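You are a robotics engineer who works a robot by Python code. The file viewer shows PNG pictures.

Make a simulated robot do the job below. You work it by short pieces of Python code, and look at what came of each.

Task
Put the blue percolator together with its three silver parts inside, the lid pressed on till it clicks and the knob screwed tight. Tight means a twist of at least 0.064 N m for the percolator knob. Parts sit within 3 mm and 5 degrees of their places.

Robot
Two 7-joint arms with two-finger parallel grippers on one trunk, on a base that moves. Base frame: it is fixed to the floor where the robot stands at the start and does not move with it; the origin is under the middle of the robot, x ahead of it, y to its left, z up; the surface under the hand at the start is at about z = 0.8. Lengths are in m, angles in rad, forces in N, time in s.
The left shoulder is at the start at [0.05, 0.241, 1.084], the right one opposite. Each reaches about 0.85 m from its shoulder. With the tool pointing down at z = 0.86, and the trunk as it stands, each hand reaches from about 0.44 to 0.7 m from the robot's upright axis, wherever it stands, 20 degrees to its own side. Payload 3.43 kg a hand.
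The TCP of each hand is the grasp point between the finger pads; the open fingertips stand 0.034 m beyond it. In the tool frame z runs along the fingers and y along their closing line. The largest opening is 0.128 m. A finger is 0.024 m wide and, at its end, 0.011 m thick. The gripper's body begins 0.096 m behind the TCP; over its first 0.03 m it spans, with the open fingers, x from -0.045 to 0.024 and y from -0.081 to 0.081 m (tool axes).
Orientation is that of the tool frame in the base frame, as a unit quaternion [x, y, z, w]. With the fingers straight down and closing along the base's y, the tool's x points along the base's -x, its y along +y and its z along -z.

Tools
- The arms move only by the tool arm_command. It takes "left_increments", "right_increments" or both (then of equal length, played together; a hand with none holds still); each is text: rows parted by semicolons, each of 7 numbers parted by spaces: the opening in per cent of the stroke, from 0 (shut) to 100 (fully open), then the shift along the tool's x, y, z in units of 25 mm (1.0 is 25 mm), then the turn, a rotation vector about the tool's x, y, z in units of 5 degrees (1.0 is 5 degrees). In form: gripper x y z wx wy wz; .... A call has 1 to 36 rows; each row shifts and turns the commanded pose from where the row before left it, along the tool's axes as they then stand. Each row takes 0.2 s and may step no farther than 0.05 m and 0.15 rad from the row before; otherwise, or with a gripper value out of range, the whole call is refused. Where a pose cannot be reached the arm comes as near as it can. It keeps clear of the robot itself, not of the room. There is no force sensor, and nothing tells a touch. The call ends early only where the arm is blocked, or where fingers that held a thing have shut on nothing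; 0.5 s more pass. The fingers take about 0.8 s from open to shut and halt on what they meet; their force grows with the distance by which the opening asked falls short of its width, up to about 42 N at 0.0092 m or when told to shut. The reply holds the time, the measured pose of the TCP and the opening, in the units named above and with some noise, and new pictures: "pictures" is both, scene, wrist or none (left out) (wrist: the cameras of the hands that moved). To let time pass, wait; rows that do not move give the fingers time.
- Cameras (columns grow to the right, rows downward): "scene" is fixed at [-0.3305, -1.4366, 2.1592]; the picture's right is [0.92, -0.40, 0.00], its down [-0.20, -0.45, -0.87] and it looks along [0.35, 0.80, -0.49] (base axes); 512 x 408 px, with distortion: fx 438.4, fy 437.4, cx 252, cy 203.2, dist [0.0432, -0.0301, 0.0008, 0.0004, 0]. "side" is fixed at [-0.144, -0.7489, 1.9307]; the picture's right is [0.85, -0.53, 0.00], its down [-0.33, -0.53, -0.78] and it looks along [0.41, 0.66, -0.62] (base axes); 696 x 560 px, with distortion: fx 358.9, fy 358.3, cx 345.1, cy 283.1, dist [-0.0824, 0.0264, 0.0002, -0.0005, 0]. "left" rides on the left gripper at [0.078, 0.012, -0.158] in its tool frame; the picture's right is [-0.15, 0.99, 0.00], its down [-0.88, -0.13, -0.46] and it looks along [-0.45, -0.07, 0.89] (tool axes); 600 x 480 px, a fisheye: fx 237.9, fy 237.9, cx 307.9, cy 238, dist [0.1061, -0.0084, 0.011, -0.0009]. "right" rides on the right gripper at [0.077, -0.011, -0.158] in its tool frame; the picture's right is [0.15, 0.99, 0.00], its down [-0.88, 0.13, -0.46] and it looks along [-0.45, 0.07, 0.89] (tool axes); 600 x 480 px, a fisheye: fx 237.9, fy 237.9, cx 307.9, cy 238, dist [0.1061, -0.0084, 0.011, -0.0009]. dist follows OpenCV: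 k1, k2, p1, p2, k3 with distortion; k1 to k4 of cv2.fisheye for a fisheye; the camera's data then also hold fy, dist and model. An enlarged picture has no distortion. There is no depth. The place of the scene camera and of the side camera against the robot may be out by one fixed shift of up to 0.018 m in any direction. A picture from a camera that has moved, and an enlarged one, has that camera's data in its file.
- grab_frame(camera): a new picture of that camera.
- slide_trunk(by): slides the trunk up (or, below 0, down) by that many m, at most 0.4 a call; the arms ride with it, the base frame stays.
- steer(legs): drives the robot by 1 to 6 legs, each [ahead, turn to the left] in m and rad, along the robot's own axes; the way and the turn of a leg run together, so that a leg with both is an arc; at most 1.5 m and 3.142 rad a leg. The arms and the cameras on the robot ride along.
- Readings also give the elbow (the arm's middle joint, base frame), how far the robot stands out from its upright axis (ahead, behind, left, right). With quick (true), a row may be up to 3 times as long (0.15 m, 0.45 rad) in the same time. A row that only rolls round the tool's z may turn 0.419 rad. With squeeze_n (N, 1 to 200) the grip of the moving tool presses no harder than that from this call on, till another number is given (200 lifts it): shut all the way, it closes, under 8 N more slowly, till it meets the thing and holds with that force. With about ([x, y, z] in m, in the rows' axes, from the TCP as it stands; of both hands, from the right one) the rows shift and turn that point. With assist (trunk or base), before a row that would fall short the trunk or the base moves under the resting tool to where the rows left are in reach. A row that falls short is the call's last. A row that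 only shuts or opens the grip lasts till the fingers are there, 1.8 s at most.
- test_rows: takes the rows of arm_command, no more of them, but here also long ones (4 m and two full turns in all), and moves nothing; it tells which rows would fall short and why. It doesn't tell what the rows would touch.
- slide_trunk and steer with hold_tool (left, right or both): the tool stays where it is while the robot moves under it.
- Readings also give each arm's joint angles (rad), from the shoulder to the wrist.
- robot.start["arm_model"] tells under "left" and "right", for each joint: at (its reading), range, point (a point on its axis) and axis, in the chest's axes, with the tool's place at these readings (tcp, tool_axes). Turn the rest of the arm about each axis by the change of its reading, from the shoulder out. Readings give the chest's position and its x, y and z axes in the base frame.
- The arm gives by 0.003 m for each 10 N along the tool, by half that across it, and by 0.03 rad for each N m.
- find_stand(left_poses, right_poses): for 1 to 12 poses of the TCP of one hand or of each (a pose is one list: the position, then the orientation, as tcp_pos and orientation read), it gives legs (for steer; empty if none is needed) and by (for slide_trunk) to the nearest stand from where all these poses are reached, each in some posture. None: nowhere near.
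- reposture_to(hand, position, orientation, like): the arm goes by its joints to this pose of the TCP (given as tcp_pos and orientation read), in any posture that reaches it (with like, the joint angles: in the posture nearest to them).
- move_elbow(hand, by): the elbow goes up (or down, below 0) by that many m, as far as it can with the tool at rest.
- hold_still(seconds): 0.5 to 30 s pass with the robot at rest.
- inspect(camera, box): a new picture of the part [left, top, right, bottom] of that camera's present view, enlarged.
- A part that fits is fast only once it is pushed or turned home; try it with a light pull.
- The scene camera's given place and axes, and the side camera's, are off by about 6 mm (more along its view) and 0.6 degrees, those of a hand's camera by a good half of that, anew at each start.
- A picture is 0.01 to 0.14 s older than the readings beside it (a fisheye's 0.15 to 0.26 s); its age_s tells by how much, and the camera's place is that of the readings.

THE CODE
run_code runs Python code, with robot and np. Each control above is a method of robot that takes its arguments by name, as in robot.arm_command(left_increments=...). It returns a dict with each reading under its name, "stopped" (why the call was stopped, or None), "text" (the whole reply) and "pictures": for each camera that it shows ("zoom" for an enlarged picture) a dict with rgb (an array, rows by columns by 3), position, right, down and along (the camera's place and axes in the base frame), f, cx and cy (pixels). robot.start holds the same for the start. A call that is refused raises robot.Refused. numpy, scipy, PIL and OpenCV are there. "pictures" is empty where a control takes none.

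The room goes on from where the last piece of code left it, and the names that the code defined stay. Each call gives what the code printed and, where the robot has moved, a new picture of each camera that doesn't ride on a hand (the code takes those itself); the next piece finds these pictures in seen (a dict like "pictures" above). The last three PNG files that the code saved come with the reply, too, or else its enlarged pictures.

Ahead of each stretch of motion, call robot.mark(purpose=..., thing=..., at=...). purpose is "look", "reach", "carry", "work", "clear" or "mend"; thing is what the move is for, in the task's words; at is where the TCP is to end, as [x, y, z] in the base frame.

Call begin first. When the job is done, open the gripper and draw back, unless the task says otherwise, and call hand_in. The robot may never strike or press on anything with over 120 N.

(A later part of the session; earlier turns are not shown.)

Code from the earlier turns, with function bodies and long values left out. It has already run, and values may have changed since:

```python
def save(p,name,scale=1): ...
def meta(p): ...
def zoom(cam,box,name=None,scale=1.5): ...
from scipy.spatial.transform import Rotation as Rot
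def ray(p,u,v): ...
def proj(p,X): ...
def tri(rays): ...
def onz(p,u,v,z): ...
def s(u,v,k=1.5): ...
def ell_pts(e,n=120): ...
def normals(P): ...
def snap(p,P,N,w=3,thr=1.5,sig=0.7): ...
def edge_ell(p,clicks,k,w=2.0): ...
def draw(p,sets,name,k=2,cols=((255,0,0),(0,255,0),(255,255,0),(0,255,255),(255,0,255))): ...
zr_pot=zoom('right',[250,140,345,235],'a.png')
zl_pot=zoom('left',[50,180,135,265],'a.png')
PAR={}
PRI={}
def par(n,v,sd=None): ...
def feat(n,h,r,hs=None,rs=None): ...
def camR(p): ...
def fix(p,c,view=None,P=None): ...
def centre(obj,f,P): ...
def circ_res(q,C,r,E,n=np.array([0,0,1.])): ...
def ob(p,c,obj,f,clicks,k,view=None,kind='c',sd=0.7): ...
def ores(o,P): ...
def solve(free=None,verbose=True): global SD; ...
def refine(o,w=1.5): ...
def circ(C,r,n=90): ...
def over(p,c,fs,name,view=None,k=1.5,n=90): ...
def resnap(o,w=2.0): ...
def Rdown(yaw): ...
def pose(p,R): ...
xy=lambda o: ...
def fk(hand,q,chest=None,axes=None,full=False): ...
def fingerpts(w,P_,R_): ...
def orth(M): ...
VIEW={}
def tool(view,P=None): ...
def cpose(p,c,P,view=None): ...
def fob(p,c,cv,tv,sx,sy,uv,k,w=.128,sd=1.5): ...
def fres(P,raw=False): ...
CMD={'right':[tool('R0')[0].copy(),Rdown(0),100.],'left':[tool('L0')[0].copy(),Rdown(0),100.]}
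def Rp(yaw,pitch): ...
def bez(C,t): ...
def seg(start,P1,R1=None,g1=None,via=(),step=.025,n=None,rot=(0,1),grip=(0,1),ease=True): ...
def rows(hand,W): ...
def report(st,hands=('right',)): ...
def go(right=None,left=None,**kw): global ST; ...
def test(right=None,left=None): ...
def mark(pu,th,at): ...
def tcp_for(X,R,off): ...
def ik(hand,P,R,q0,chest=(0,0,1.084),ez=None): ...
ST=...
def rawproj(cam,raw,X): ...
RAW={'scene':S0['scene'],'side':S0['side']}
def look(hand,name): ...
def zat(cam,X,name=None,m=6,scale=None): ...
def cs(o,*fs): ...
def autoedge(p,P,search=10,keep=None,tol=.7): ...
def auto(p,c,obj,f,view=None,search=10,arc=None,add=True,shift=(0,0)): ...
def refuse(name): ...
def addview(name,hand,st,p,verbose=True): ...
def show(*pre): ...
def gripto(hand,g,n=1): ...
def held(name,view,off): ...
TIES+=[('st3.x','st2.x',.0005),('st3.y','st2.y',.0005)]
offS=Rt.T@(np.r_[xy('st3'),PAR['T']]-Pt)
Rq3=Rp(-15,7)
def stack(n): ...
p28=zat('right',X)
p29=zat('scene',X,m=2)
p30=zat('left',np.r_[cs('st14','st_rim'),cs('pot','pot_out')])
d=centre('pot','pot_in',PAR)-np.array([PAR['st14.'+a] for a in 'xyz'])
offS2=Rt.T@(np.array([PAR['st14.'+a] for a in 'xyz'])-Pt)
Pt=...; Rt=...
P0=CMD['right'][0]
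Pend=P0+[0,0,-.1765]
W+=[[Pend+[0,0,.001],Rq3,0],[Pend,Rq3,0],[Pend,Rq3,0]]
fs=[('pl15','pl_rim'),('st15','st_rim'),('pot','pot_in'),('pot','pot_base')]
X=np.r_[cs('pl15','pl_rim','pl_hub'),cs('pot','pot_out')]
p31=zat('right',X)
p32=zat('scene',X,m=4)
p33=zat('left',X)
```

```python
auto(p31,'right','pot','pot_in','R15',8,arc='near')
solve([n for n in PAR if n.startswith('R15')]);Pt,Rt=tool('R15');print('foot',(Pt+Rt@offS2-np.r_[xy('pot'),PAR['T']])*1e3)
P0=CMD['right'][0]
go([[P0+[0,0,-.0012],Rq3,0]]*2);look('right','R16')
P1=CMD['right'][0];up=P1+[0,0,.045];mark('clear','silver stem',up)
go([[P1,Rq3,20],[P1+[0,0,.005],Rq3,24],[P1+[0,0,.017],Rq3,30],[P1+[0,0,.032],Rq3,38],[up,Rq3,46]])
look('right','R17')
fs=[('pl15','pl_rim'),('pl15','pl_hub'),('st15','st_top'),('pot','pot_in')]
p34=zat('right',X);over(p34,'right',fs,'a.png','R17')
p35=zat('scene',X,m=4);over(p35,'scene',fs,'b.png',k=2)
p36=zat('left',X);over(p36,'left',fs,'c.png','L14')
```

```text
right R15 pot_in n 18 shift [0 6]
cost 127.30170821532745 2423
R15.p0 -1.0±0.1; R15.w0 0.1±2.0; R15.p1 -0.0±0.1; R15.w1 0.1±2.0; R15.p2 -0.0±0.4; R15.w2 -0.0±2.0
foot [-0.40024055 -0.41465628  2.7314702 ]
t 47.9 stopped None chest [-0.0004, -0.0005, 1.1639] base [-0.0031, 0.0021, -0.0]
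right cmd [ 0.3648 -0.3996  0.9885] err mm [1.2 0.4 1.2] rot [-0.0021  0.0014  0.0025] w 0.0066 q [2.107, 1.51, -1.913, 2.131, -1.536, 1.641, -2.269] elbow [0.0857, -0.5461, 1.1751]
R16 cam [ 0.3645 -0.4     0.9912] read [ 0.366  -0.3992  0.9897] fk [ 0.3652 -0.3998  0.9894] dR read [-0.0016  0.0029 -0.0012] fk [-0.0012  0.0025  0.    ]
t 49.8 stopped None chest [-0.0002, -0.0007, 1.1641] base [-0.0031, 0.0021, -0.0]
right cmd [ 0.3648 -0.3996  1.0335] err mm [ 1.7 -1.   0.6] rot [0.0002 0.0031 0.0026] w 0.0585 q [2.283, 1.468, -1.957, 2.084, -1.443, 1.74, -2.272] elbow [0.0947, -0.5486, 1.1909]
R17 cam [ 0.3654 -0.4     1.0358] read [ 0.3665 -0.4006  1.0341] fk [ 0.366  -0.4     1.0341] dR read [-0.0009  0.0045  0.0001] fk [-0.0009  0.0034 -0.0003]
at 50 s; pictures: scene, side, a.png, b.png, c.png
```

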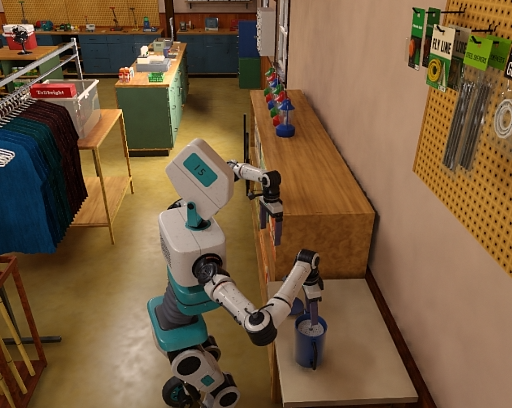

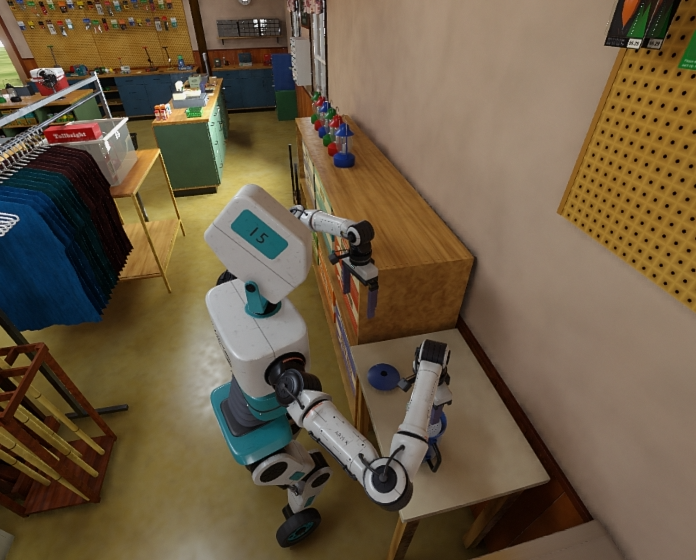

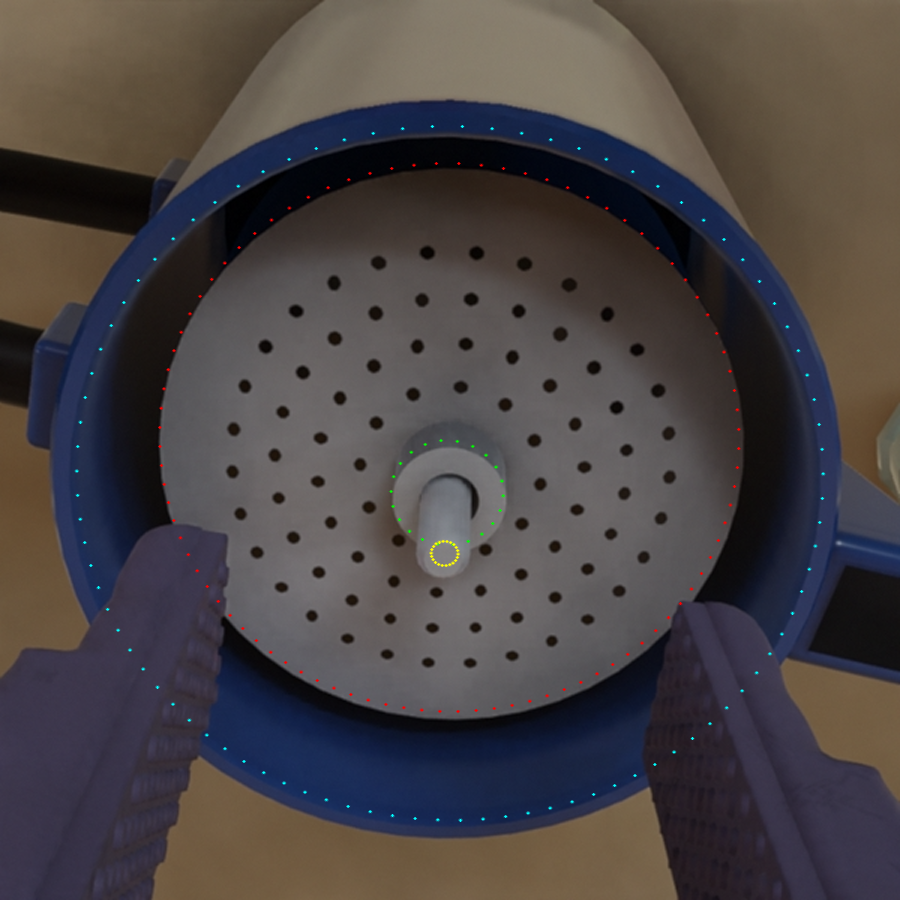

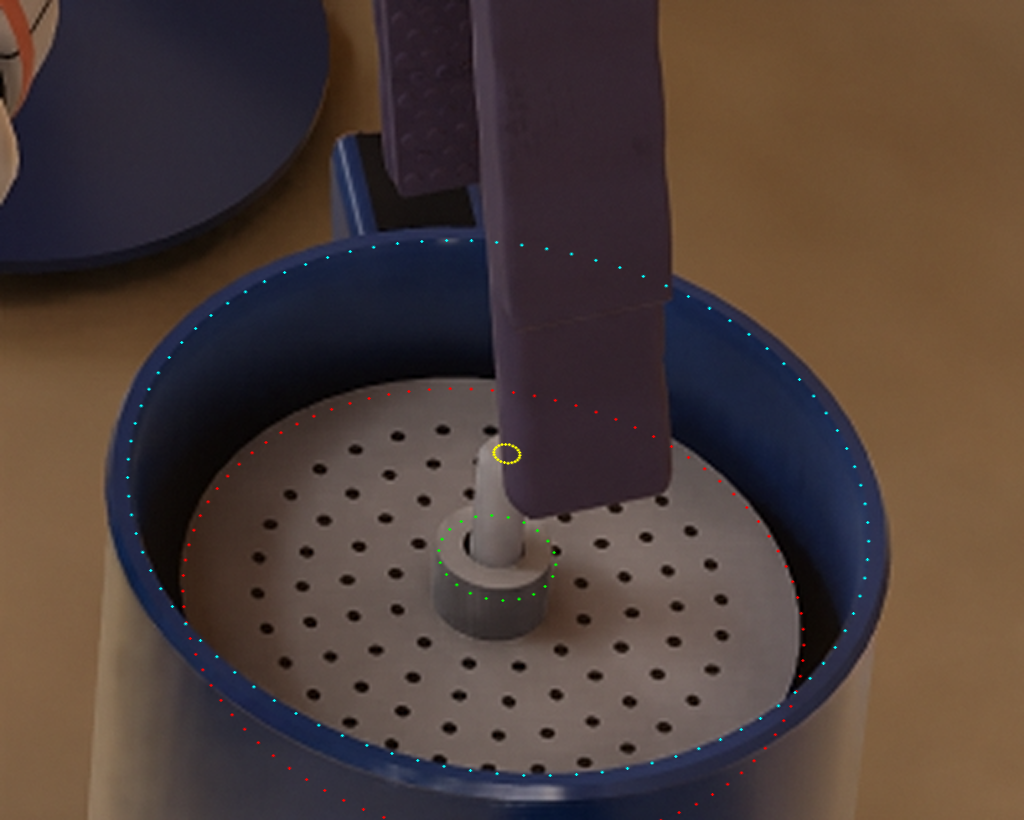

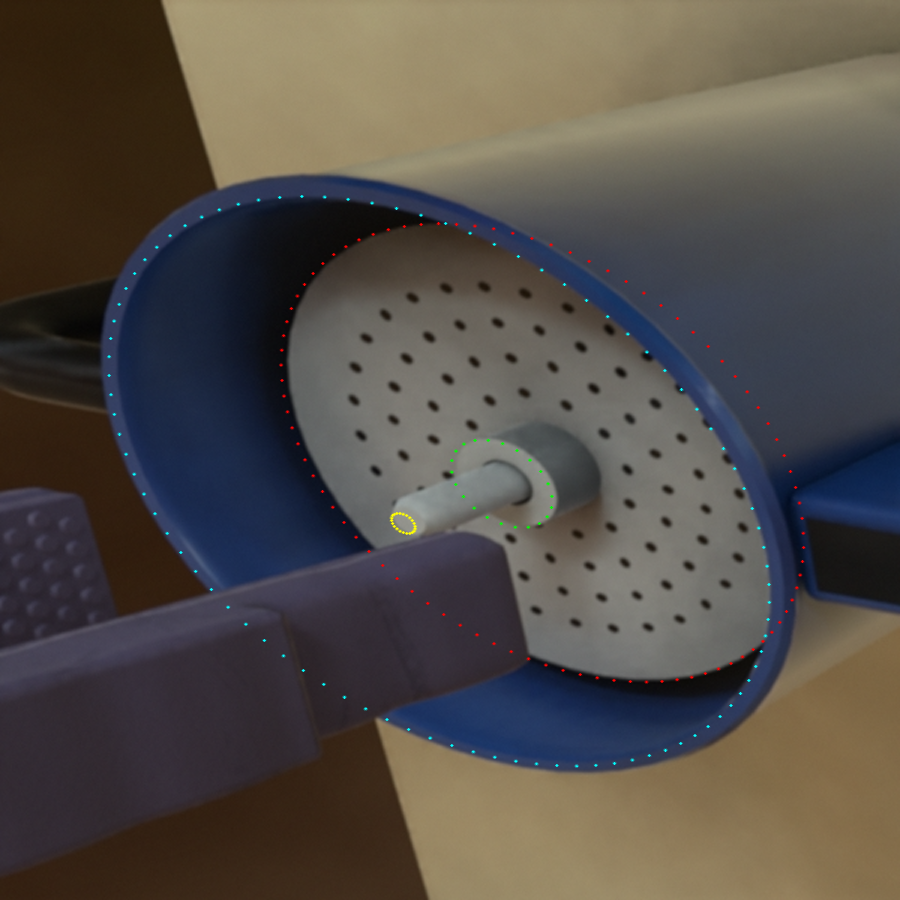

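```python
for i in range(3): PRI[f'R17.p{i}']=(0,.0015)
auto(p34,'right','pot','pot_in','R17',8);auto(p36,'left','pot','pot_in','L14',2,arc='near')
for f in ('pl_rim','pl_hub'): auto(p34,'right','pl15',f,'R17',6);auto(p36,'left','pl15',f,'L14',4)
ob(p34,'right','st15','st_top',[(443,555)],1.5,'R17','p',1.5);ob(p36,'left','st15','st_top',[(405,519)],1.5,'L14','p',1.5)
solve([n for n in PAR if n.startswith(('R17','L14','pl15','st15','pot.'))])
print('plate',(xy('pl15')-xy('pot'))*1e3,'stem',(xy('st15')-xy('pot'))*1e3,'plate-stem z',PAR['pl15.z']-PAR['st15.z'])
q_=fix(zr_pot,'right','R0');ql=fix(zl_pot,'left','L0')
for a,b in (((868,722),(800,553)),((823,793),(811,606)),((771,674),(704,537)),((728,739),(717,592))):
    Xs=tri([ray(q_,*s(*a)),ray(ql,*s(*b))]);v=Xs[0][:2]-xy('pot');print(Xs,np.linalg.norm(v),np.degrees(np.arctan2(v[1],v[0])))
Rl=Rp(-15,0);Gl=np.r_[xy('lid'),PAR['T']+.0355];prel=Gl+[0,0,.018]
Ls=np.array([.305,.07,1.167])
WR=seg(CMD['right'],prel,Rl,100,via=[(.40,-.30,1.05),(.432,-.15,1.02),(Gl[0],Gl[1],.96)],n=22,grip=(0,.3),rot=(0,.7));WR+=[WR[-1]]*2
WL=seg(CMD['left'],Ls,via=[(.32,-.01,1.167)],n=8);WL+=[WL[-1]]*(len(WR)-len(WL))
test(WR,WL)
for w in WR[::2]: print(w[0].round(3),end=' ')
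for yaw,pit in ((110,-70),(105,-65),(100,-60),(-70,60)):
    Rh=Rp(yaw,pit);Gh=tcp_for([*xy('pot'),.875],Rh,[0,0,.015]);q,e,el=ik('left',Gh,Rh,np.array(ST['left_joint angles']),chest=(0,0,1.164));print(yaw,pit,q.round(2),round(e,3),el.round(3),(Gh-Rh.apply([0,0,.235])).round(3))
```

```text
right R17 pot_in n 27 shift [-3  8]
left L14 pot_in n 25 shift [1 0]
right R17 pl_rim n 66 shift [1 5]
left L14 pl_rim n 43 shift [ 4 -1]
right R17 pl_hub n 30 shift [1 5]
left L14 pl_hub n 33 shift [ 3 -1]
cost 150.11802348103674 2665
pot.x 367.4±0.0; pot.y -400.7±0.0; L14.p0 0.2±0.5; L14.w0 3.3±1.1; L14.p1 -2.0±0.3; L14.w1 2.5±1.5; L14.p2 -0.1±0.5; L14.w2 0.7±1.4; st15.x 367.1±0.3; st15.y -400.6±0.4; st15.z 804.0±0.5; pl15.x 367.8±0.1; pl15.y -400.1±0.1; pl15.z 939.8±0.1; R17.p0 -0.9±0.1; R17.w0 0.3±1.8; R17.p1 0.8±0.2; R17.w1 -0.5±1.8; R17.p2 -2.0±0.2; R17.w2 -0.0±2.0
plate [0.40809422 0.6569111 ] stem [-0.31340272  0.14236749] plate-stem z 0.13580810686346378
(array([ 0.3893, -0.3182,  0.9617]), [0.0004, 0.0004]) 0.085382634609325 75.14898439870808
(array([ 0.4039, -0.3237,  0.962 ]), [0.0005, 0.0005]) 0.08523371109736115 64.65625114374085
(array([ 0.3822, -0.3384,  0.9619]), [0.0001, 0.0001]) 0.0640598041935269 76.65663142871105
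(array([ 0.3963, -0.3439,  0.9621]), [0.0001, 0.0001]) 0.06374947531632669 63.058017333841676
every row is in reach
[ 0.367 -0.394  1.034] [ 0.374 -0.373  1.037] [ 0.383 -0.342  1.038] [ 0.394 -0.303  1.035] [ 0.405 -0.259  1.027] [ 0.416 -0.214  1.012] [ 0.424 -0.173  0.988] [ 0.43  -0.144  0.953] [ 0.432 -0.131  0.915] [ 0.432 -0.126  0.882] [ 0.432 -0.126  0.86 ] [ 0.432 -0.126  0.854] 110 -70 [ 1.22 -0.4  -1.96  1.22 -0.1  -0.47 -1.53] 0.0 [0.309 0.103 1.062] [ 0.287 -0.18   0.961]
105 -65 [ 0.62 -0.4  -1.2   1.19 -2.66  0.63 -0.03] 0.001 [0.217 0.103 0.942] [ 0.309 -0.182  0.981]
100 -60 [ 0.79 -0.4  -1.28  1.13 -2.42  0.67 -0.08] 0.001 [0.252 0.102 0.973] [ 0.33  -0.188  1.   ]
-70 60 [ 1.11 -0.4  -1.7   1.2  -2.69  0.58 -2.3 ] 0.001 [0.298 0.102 1.038] [ 0.293 -0.197  1.   ]
at 50 s; pictures: scene, side
```

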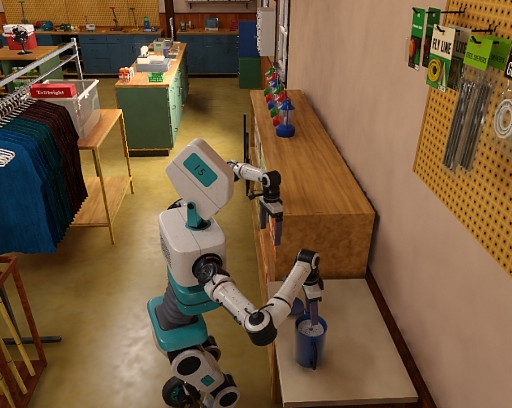

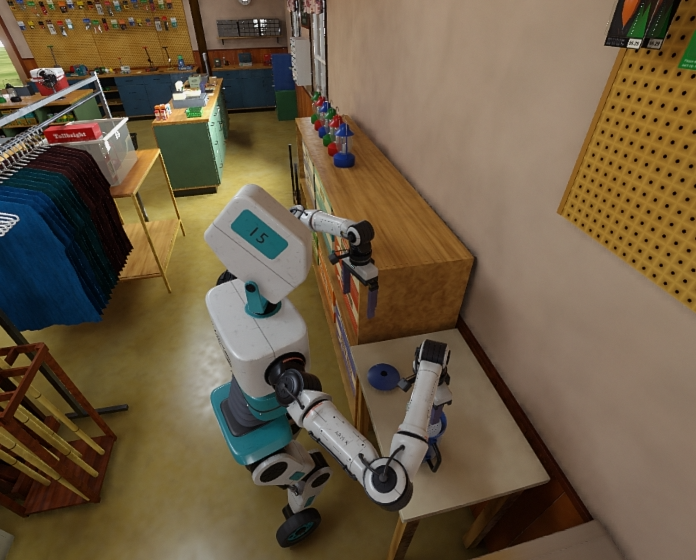

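```python
mark('reach','lid',Gl);go(WR,WL)
look('right','R18');look('left','L18')
p37=zat('right',np.r_[cs('lid','lid_rim'),fingerpts(.128,*tool('R18'))[30:34],fingerpts(.128,*tool('R18'))[-14:]],m=8);over(p37,'right',[('lid','lid_rim'),('lid','lid_hole')],'a.png','R18')
save(RAW['left'],'b.png',1.5)
p38=zat('left',cs('lid','lid_rim'),m=10);over(p38,'left',[('lid','lid_rim'),('lid','lid_hole')],'c.png','L18')
```

```text
t 54.7 stopped None chest [-0.0001, 0.0007, 1.1634] base [-0.0031, 0.0021, -0.0]
right cmd [ 0.4324 -0.1255  0.854 ] err mm [-0.   0.1 -0.4] rot [-0.0022 -0.0017  0.0052] w 0.1282 q [1.766, 0.52, -2.054, 1.82, -1.494, 1.161, -1.642] elbow [0.3251, -0.3797, 1.2053]
left cmd [0.305 0.07  1.167] err mm [-0.5 -0.2 -1.5] rot [0.    0.    0.002] w 0.1277 q [2.124, 0.45, -1.346, 1.895, -0.93, 1.813, -1.555] elbow [0.2923, 0.3595, 1.3183]
R18 cam [ 0.4315 -0.1265  0.8549] read [ 0.4324 -0.1254  0.8536] fk [ 0.4322 -0.1262  0.8534] dR read [-0.0018 -0.0001 -0.0009] fk [-0.0023  0.0009 -0.001 ]
L18 cam [0.3045 0.0692 1.1659] read [0.3045 0.0698 1.1655] fk [0.3044 0.0698 1.1659] dR read [0.0001 0.0004 0.0017] fk [-0.0002  0.0009  0.0019]
at 55 s; pictures: scene, side, a.png, b.png, c.png
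```

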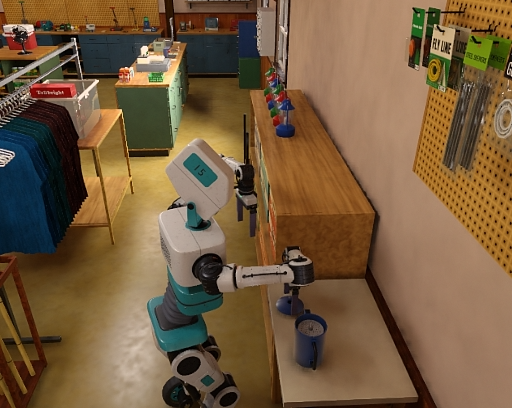

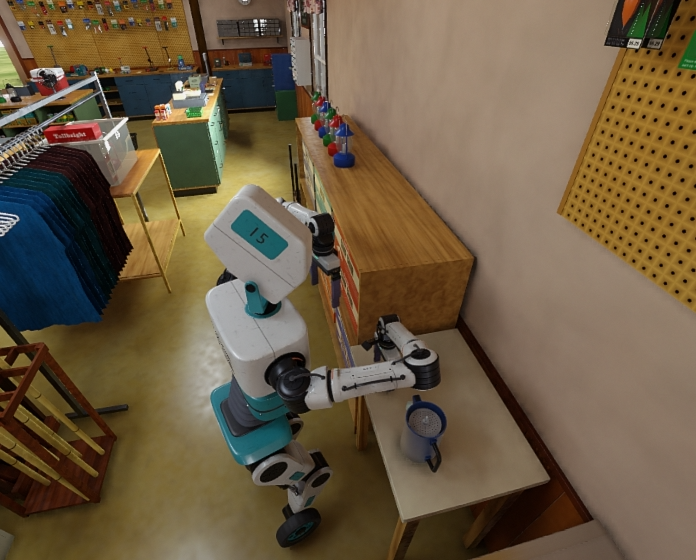

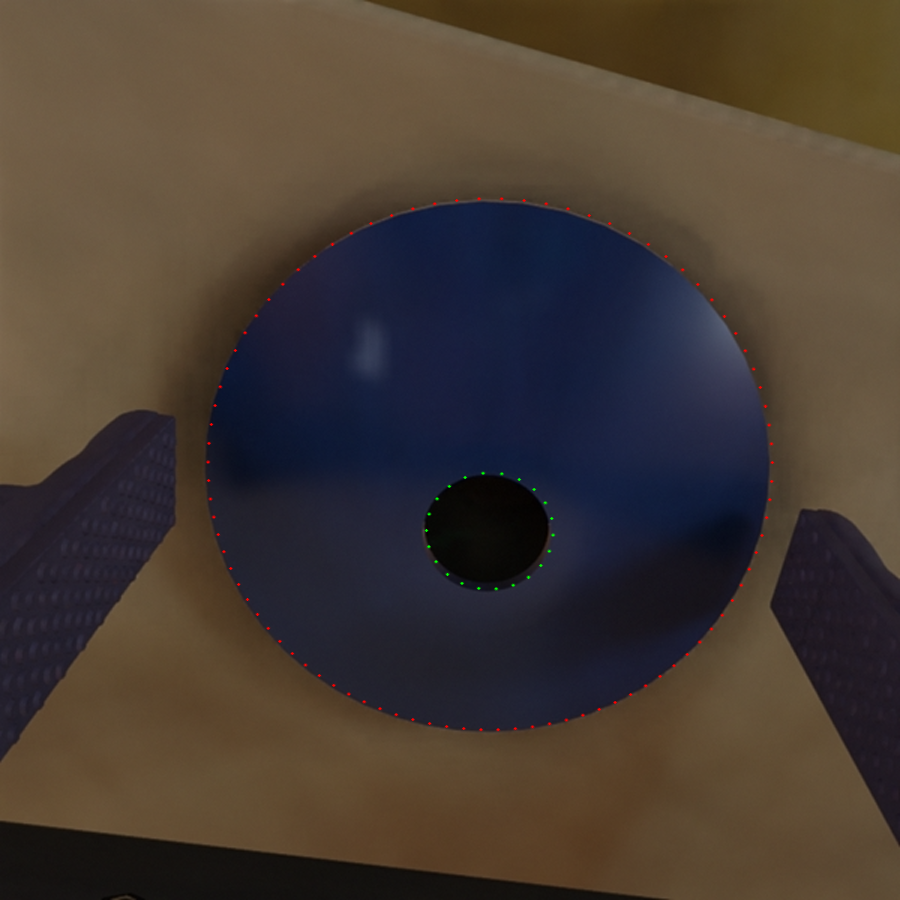

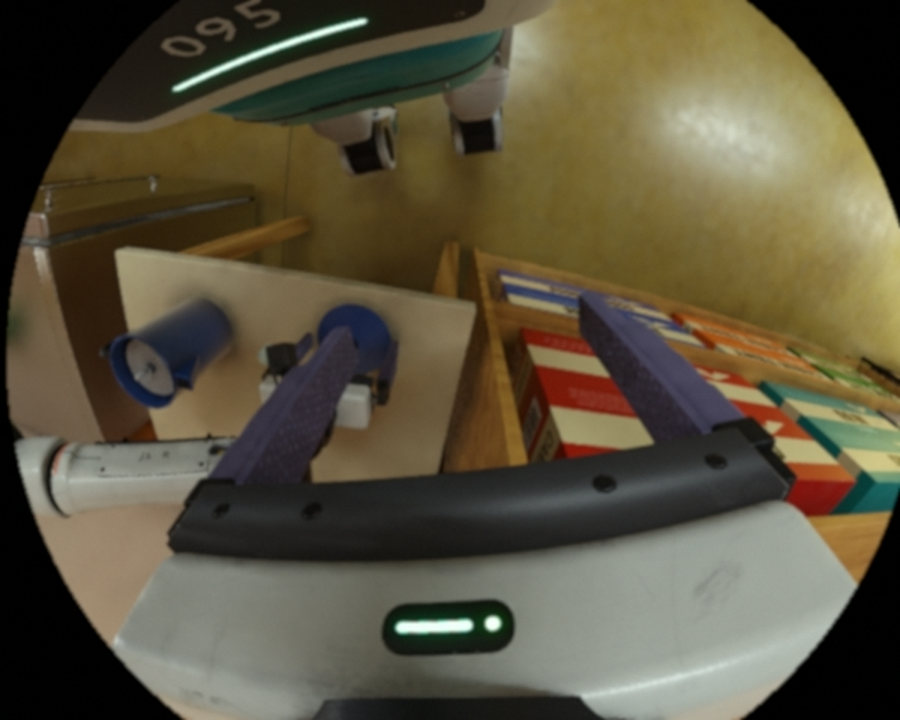

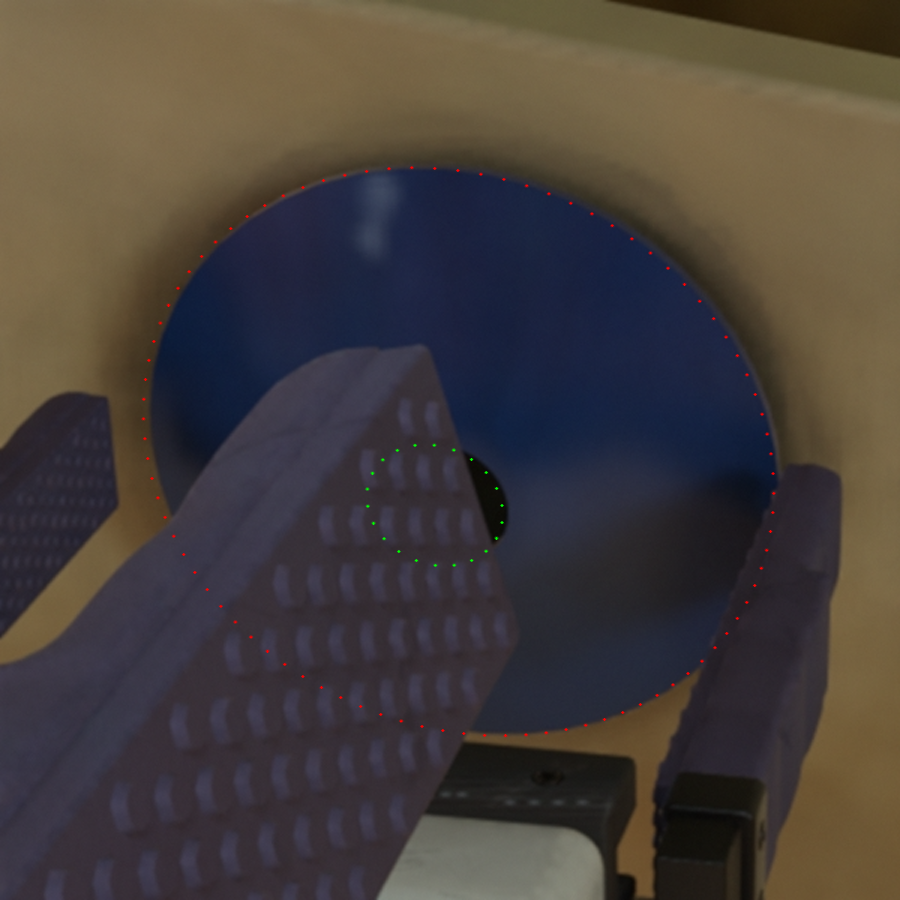

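```python
auto(p37,'right','lid','lid_rim','R18',3)
solve([n for n in PAR if n.startswith(('R18','lid.'))])
Pt,Rt=tool('R18');d=centre('lid','lid_rim',PAR)-Pt;print(d)
Gl=CMD['right'][0]+[d[0],d[1],-.0178];print(Gl)
W=seg(CMD['right'],Gl,n=4);W+=[W[-1]]
go(W);look('right','R19')
Xl=np.r_[cs('lid','lid_rim'),fingerpts(.128,*tool('R19'))[30:34],fingerpts(.128,*tool('R19'))[-14:]]
p39=zat('right',Xl,m=8);over(p39,'right',[('lid','lid_rim'),('lid','lid_hole')],'a.png','R19')
if abs(VIEW['R19']['Pf'][2]-Gl[2])<.0015:
    go(gripto('right',0,2),squeeze_n=200);look('right','R20')
    p40=zat('right',Xl,m=8);over(p40,'right',[('lid','lid_rim'),('lid','lid_hole')],'b.png','R20')
    p41=zat('scene',Xl,m=4);over(p41,'scene',[('lid','lid_rim'),('lid','lid_hole')],'c.png',k=2)
```

```text
right R18 lid_rim n 67 shift [-2  2]
cost 144.1773291728618 2720
lid.x 432.4±0.0; lid.y -125.5±0.1; R18.p0 -0.5±0.2; R18.w0 0.4±1.9; R18.p1 0.6±0.2; R18.w1 0.1±1.9; R18.p2 -0.0±0.3; R18.w2 0.0±2.0
[ 7.22633155e-04 -5.95573399e-05 -4.35339784e-02]
[ 0.43313335 -0.12556958  0.83618004]
t 56.0 stopped None chest [-0.0001, 0.0007, 1.1634] base [-0.0031, 0.0021, -0.0]
right cmd [ 0.4331 -0.1256  0.8362] err mm [ 0.5 -0.4 -0.6] rot [-0.0022 -0.0017  0.0052] w 0.1282 q [1.73, 0.51, -2.068, 1.798, -1.525, 1.134, -1.641] elbow [0.3287, -0.3789, 1.1978]
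R19 cam [ 0.4334 -0.1261  0.838 ] read [ 0.4336 -0.126   0.8356] fk [ 0.4343 -0.1265  0.8359] dR read [-0.0004  0.0013  0.0005] fk [ 0.0002  0.0007 -0.0001]
t 57.0 stopped None chest [-0.0001, 0.0007, 1.1634] base [-0.0031, 0.0021, -0.0]
right cmd [ 0.4331 -0.1256  0.8362] err mm [ 0.4 -0.4 -0.6] rot [-0.0022 -0.0017  0.0052] w 0.1212 q [1.73, 0.51, -2.068, 1.799, -1.525, 1.133, -1.641] elbow [0.3287, -0.3789, 1.1978]
R20 cam [ 0.4334 -0.1262  0.8379] read [ 0.4335 -0.126   0.8356] fk [ 0.434  -0.1261  0.8359] dR read [-0.0008  0.0014  0.0005] fk [0.0009 0.0009 0.0008]
at 57 s; pictures: scene, side, a.png, b.png, c.png
```

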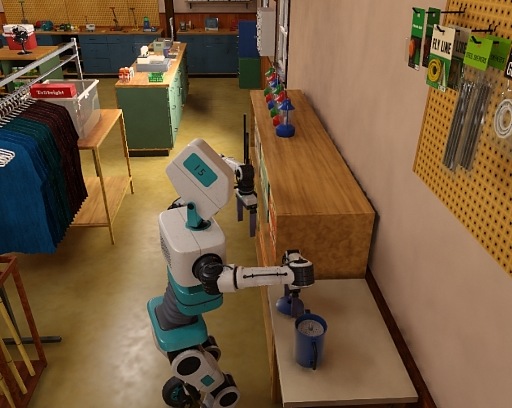

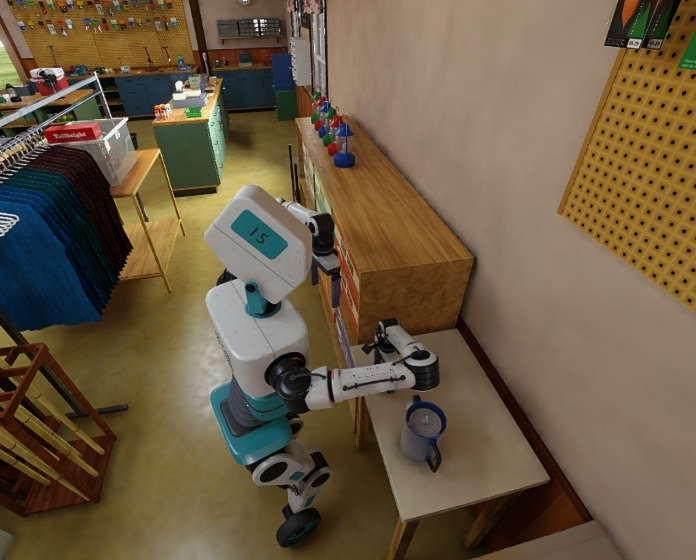

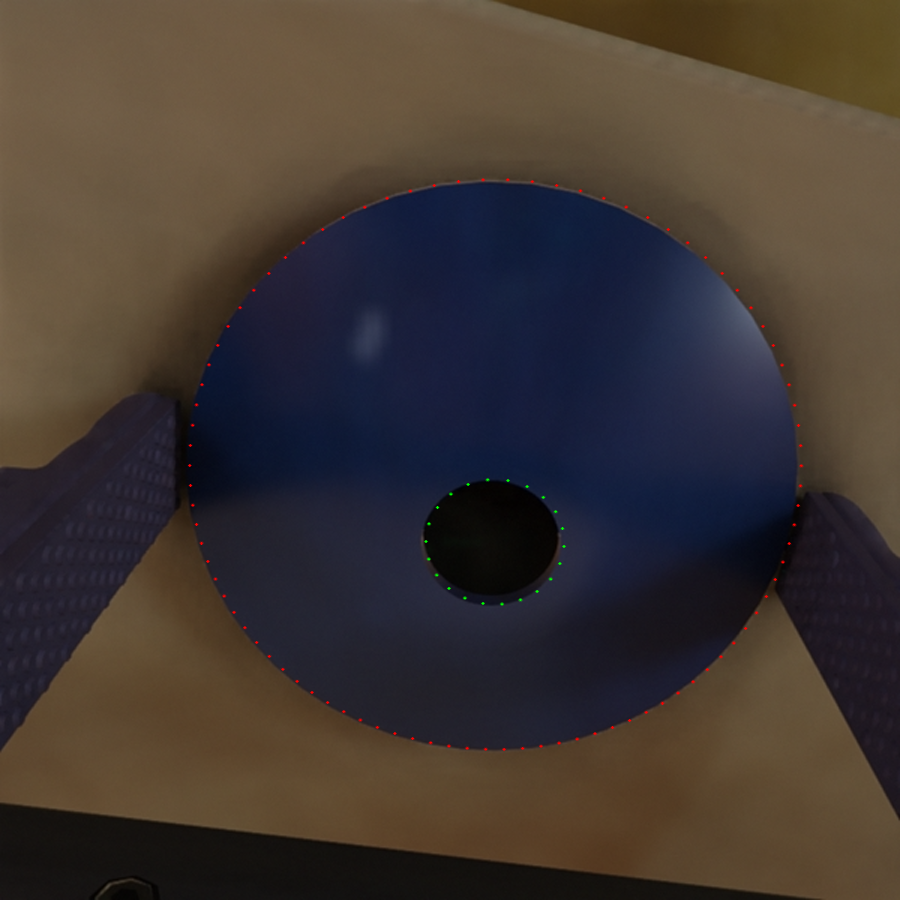

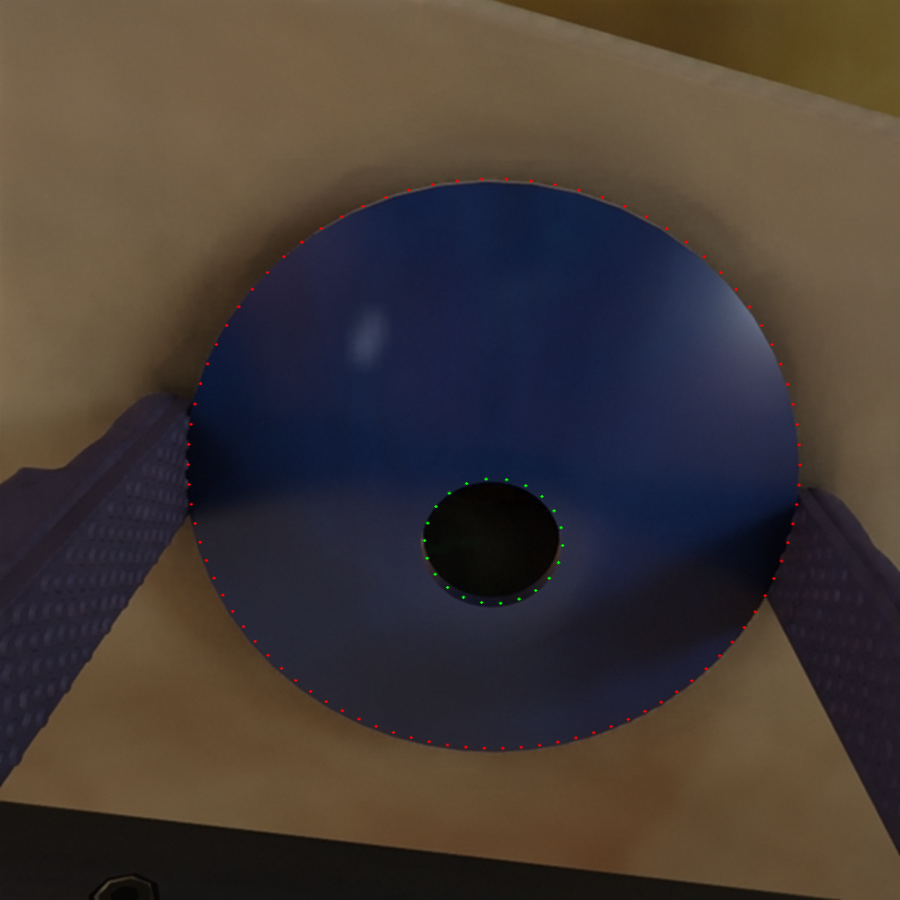

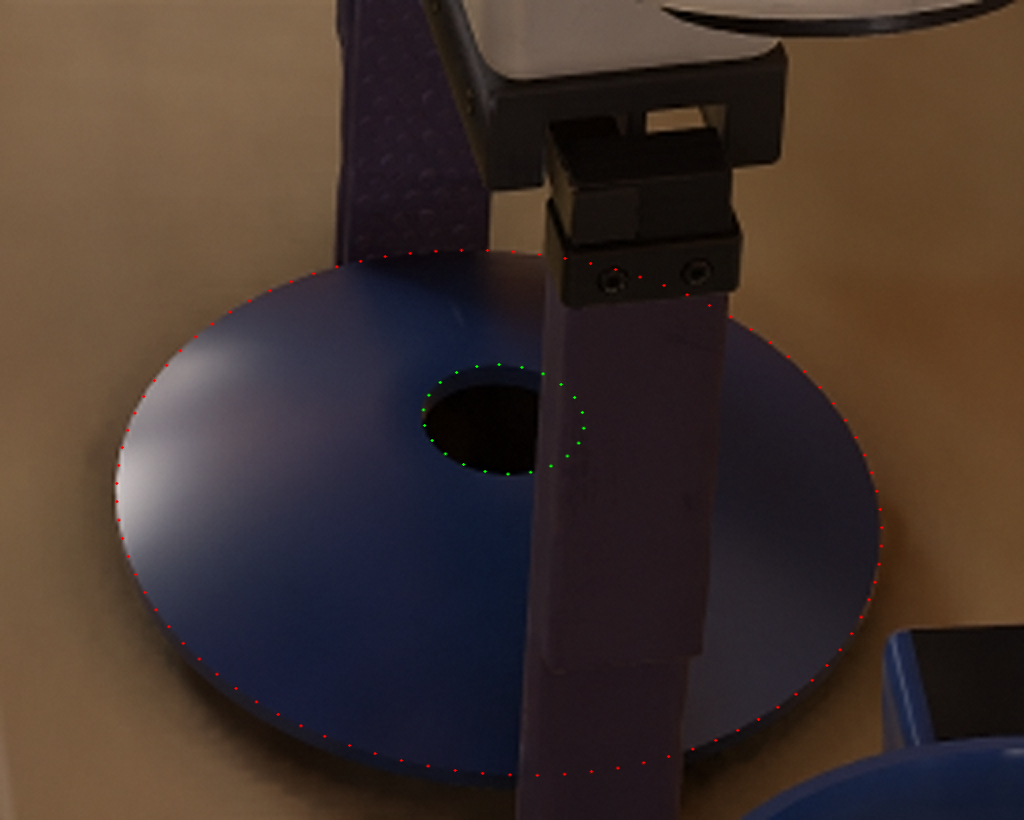

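```python
par('lid20.x',PAR['lid.x']);par('lid20.y',PAR['lid.y']);TIES+=[('lid20.x','lid.x',.0004),('lid20.y','lid.y',.0004)]
auto(p40,'right','lid20','lid_rim','R20',3);auto(p41,'scene','lid20','lid_rim',None,2,arc='far')
solve([n for n in PAR if n.startswith(('R20','lid20'))])
Pt,Rt=tool('R20');offL=Rt.T@(np.r_[xy('lid20'),PAR['T']]-Pt);axL=Rt.T@[0,0,1.];print(offL,axL)
Rl2=Rp(-68,0);rim=centre('pot','pot_in',PAR)
Hv=tcp_for(rim+[0,0,.016],Rl2,offL);P0=CMD['right'][0]
W=seg(CMD['right'],Hv,Rl2,0,via=[P0+[0,-.01,.16],P0+[0,-.06,.23],Hv+[.02,.07,.03]],step=.018,rot=(.35,.95));W+=[W[-1]]*2
for w in W[::2]:
    b=w[0]+w[1].apply(offL);print(round(np.linalg.norm(b[:2]-rim[:2]),3),round(b[2]-rim[2],3),end=' | ')
tr=robot.test_rows(right_increments=rows('right',W))['text'];print(tr)
```

```text
right R20 lid_rim n 64 shift [-1  3]
scene None lid_rim n 38 shift [-1  0]
cost 145.9576158182628 2824
R20.p0 -0.6±0.2; R20.w0 0.2±1.9; R20.p1 0.4±0.2; R20.w1 0.4±1.9; R20.p2 -0.7±0.2; R20.w2 -0.0±2.0; lid20.x 432.2±0.1; lid20.y -125.5±0.1
[ 1.06777056e-03 -5.72640708e-05  3.49651684e-02] [-2.30779380e-03 -5.57114224e-04 -9.99997182e-01]
0.282 -0.158 | 0.281 -0.138 | 0.277 -0.108 | 0.268 -0.07 | 0.252 -0.03 | 0.222 0.006 | 0.181 0.029 | 0.135 0.038 | 0.092 0.038 | 0.055 0.032 | 0.025 0.025 | 0.006 0.018 | 0.0 0.016 | every row is in reach
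at 57 s; pictures: scene, side
```

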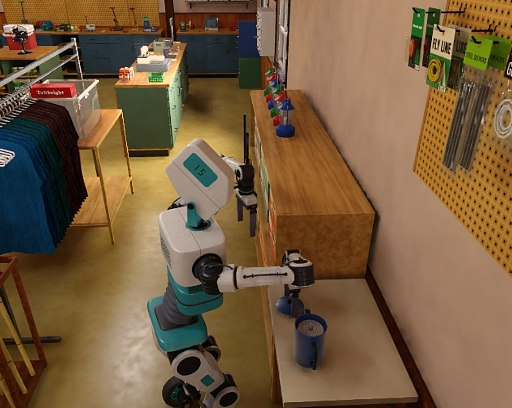

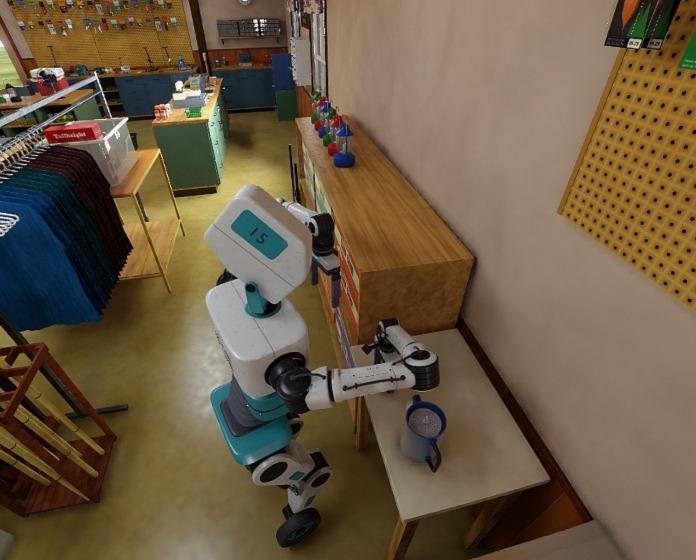

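```python
mark('carry','lid',Hv-[0,0,.022]);go(W)
look('right','R21');look('left','L21');held('lid21','R21',offL)
fs=[('lid21','lid_rim'),('lid21','lid_hole'),('pot','pot_in'),('pot','pot_base'),('st15','st_top')];X=np.r_[cs('lid21','lid_rim','lid_hole'),cs('pot','pot_out')]
p42=zat('right',X,m=12);over(p42,'right',fs,'a.png','R21')
p43=zat('scene',X,m=4);over(p43,'scene',fs,'b.png',k=2)
p44=zat('left',X);over(p44,'left',fs,'c.png','L21')
```

```text
t 62.3 stopped None chest [-0.0001, 0.0007, 1.1634] base [-0.0031, 0.0021, -0.0]
right cmd [ 0.3679 -0.4017  1.0164] err mm [ 0.9 -1.3 -0.4] rot [-0.0044  0.0006  0.0047] w 0.1212 q [2.255, 1.408, -2.026, 1.983, -1.388, 1.737, -1.393] elbow [0.1106, -0.5453, 1.1984]
R21 cam [ 0.3671 -0.4032  1.0167] read [ 0.3688 -0.403   1.016 ] fk [ 0.3675 -0.4036  1.0151] dR read [0.0008 0.0004 0.0032] fk [0.0002 0.0031 0.0014]
L21 cam [0.3045 0.0693 1.1659] read [0.3046 0.0698 1.1655] fk [0.3044 0.0698 1.1659] dR read [0.0002 0.0004 0.0017] fk [-0.0002  0.0009  0.0019]
at 62 s; pictures: scene, side, a.png, b.png, c.png
```

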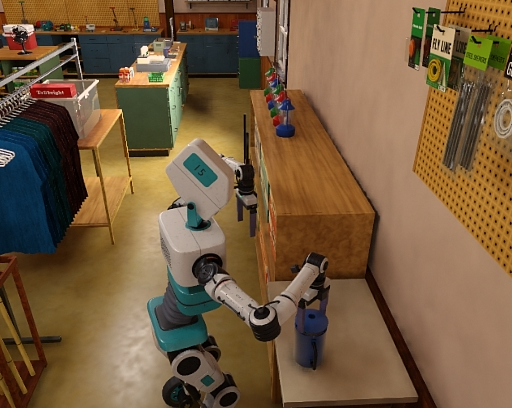

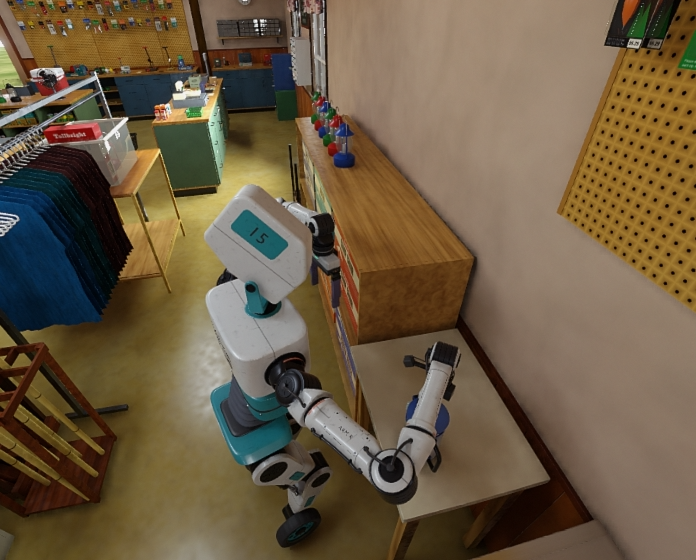

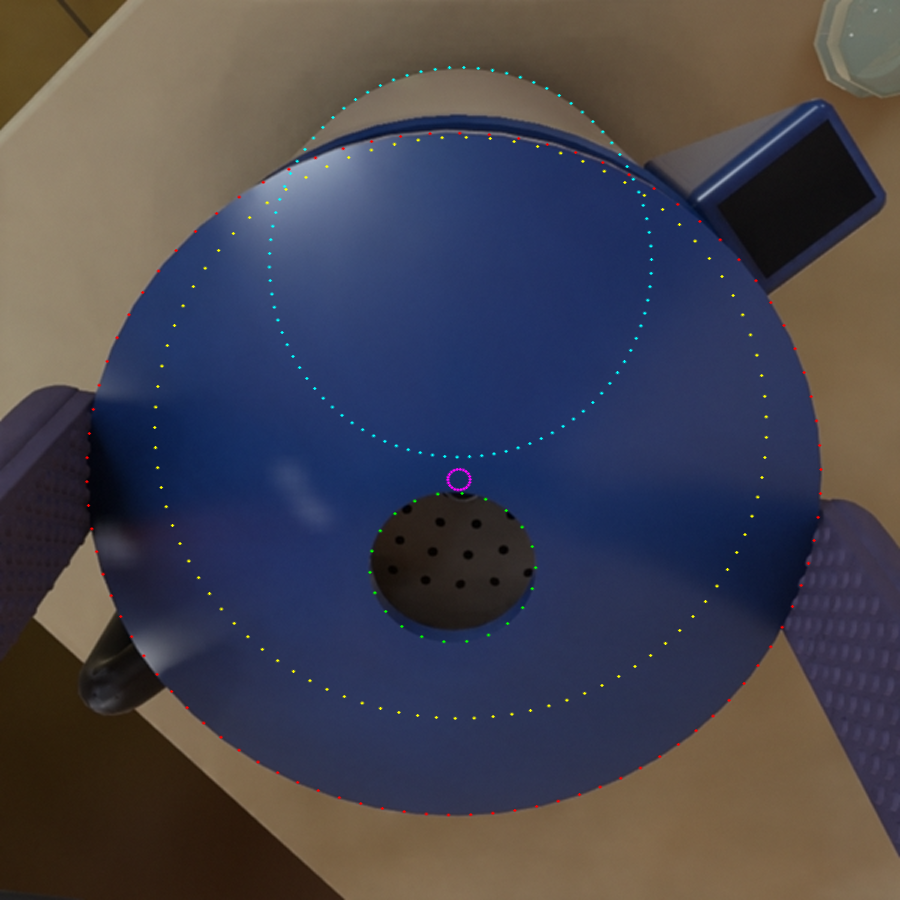

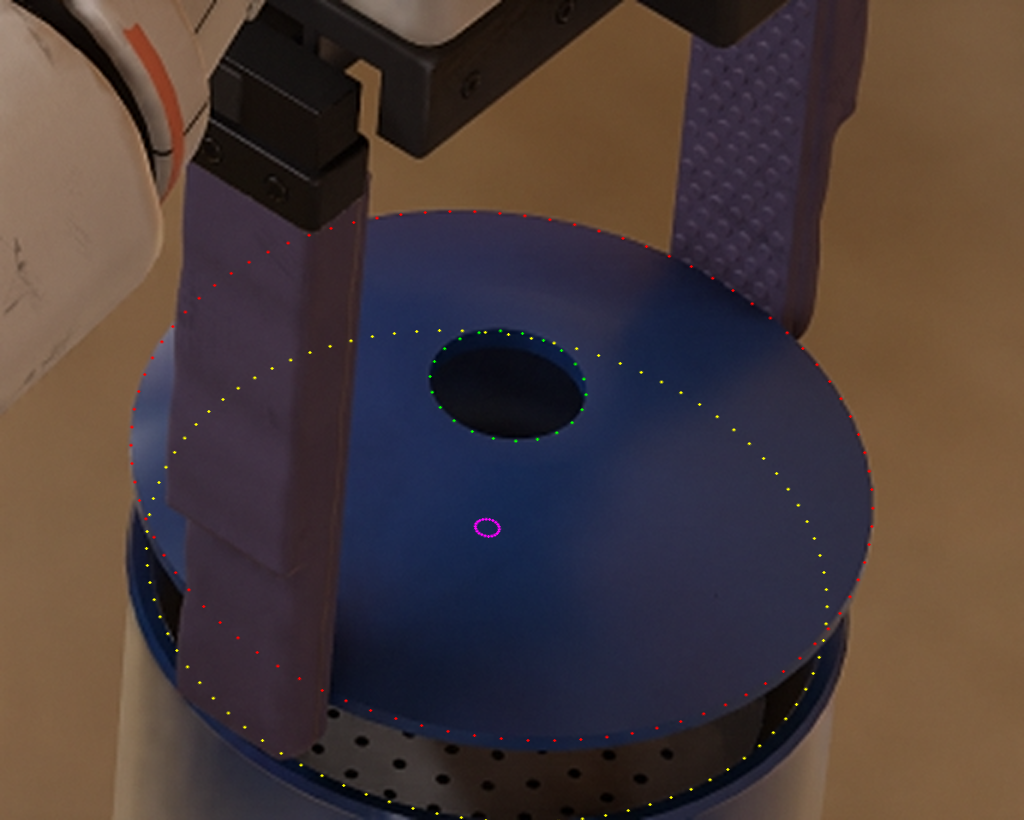

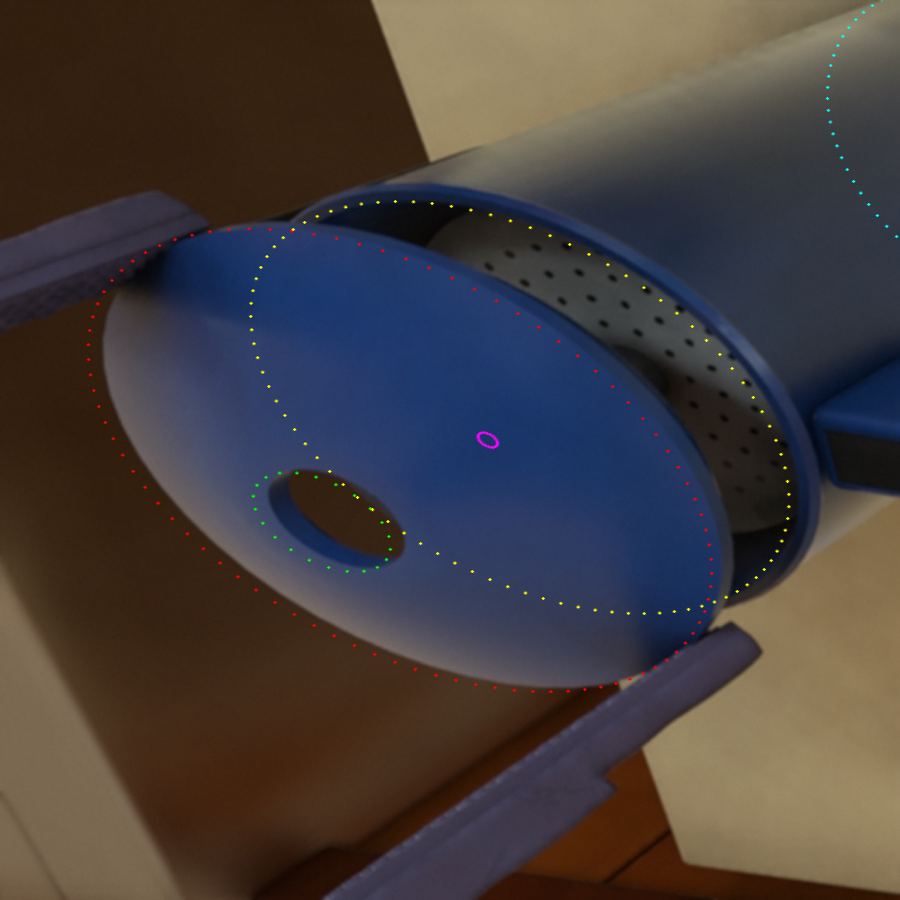

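```python
for v in ('L14','L21'):
    for i in range(3): PRI[f'{v}.p{i}']=(0,.002);PRI[f'{v}.w{i}']=(0,.004)
E=[auto(p42,'right','lid21','lid_rim','R21',2,arc='far'),auto(p42,'right','lid21','lid_hole','R21',2,arc='near'),auto(p42,'right','pot','pot_base','R21',2,arc='near')];draw(p42,E,'a.png',1.5)
E=[auto(p43,'scene','lid21','lid_rim',None,2,arc='far'),auto(p43,'scene','lid21','lid_hole',None,1)]
E=[auto(p44,'left','pot','pot_in','L21',3,arc='near',shift=(6,-1)),auto(p44,'left','lid21','lid_rim','L21',2,arc='far',shift=(9,-2)),auto(p44,'left','lid21','lid_hole','L21',1,shift=(9,-2))];draw(p44,E,'b.png',1.5)
solve(verbose=False);show('pot.','pot_in','lid21','lid_','T','R21','L21','right')
d=centre('pot','pot_in',PAR)-np.array([PAR['lid21.'+a] for a in 'xyz']);print(d*1e3)
Pt,Rt=tool('R21');print(Rt.T@(np.array([PAR['lid21.'+a] for a in 'xyz'])-Pt),Pt-CMD['right'][0],Rt@axL)
pk4=zat('right',circ([.429,-.281,.815],.024),'c.png');pk5=zat('left',circ([.429,-.281,.815],.024))
```

```text
right R21 lid_rim n 39 shift [0 0]
right R21 lid_hole n 15 shift [ 0 -1]
right R21 pot_base n 22 shift [0 1]
scene None lid_rim n 32 shift [ 0 -1]
scene None lid_hole n 36 shift [ 0 -1]
left L21 pot_in n 27 shift [1 0]
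left L21 lid_rim n 33 shift [1 0]
left L21 lid_hole n 33 shift [1 0]
pot.x 367.70±0.29; pot.y -400.82±0.24; T 800.90±0.67; pot_in.h 164.62±0.34; pot_in.r 56.79±0.07; lid_rim.h 9.56±0.29; lid_rim.r 61.41±0.07; lid_hole.h 27.67±0.30; lid_hole.r 12.86±0.04; right.p0 -0.42±0.24; right.w0 -4.65±0.98; right.p1 -2.15±0.31; right.w1 0.44±1.03; right.p2 0.65±0.54; right.w2 -5.49±0.88; R21.p0 0.35±0.28; R21.w0 0.64±1.23; R21.p1 -0.02±0.30; R21.w1 1.20±1.25; R21.p2 0.00±0.33; R21.w2 0.02±2.00; L21.p0 -0.32±1.43; L21.w0 0.82±2.29; L21.p1 -0.06±0.90; L21.w1 -1.75±2.42; L21.p2 2.13±1.25; L21.w2 -0.62±2.99; lid21.x 367.46±0.29; lid21.y -402.51±0.28; lid21.z 980.92±0.65
[  0.24091422   1.68104954 -15.39921484]
[ 1.23241577e-03 -8.31746363e-05  3.45775643e-02] [ 0.00022276 -0.0017673  -0.00086837] [0.00297659 0.00197089 0.99999363]
at 62 s; pictures: a.png, b.png, c.png
```

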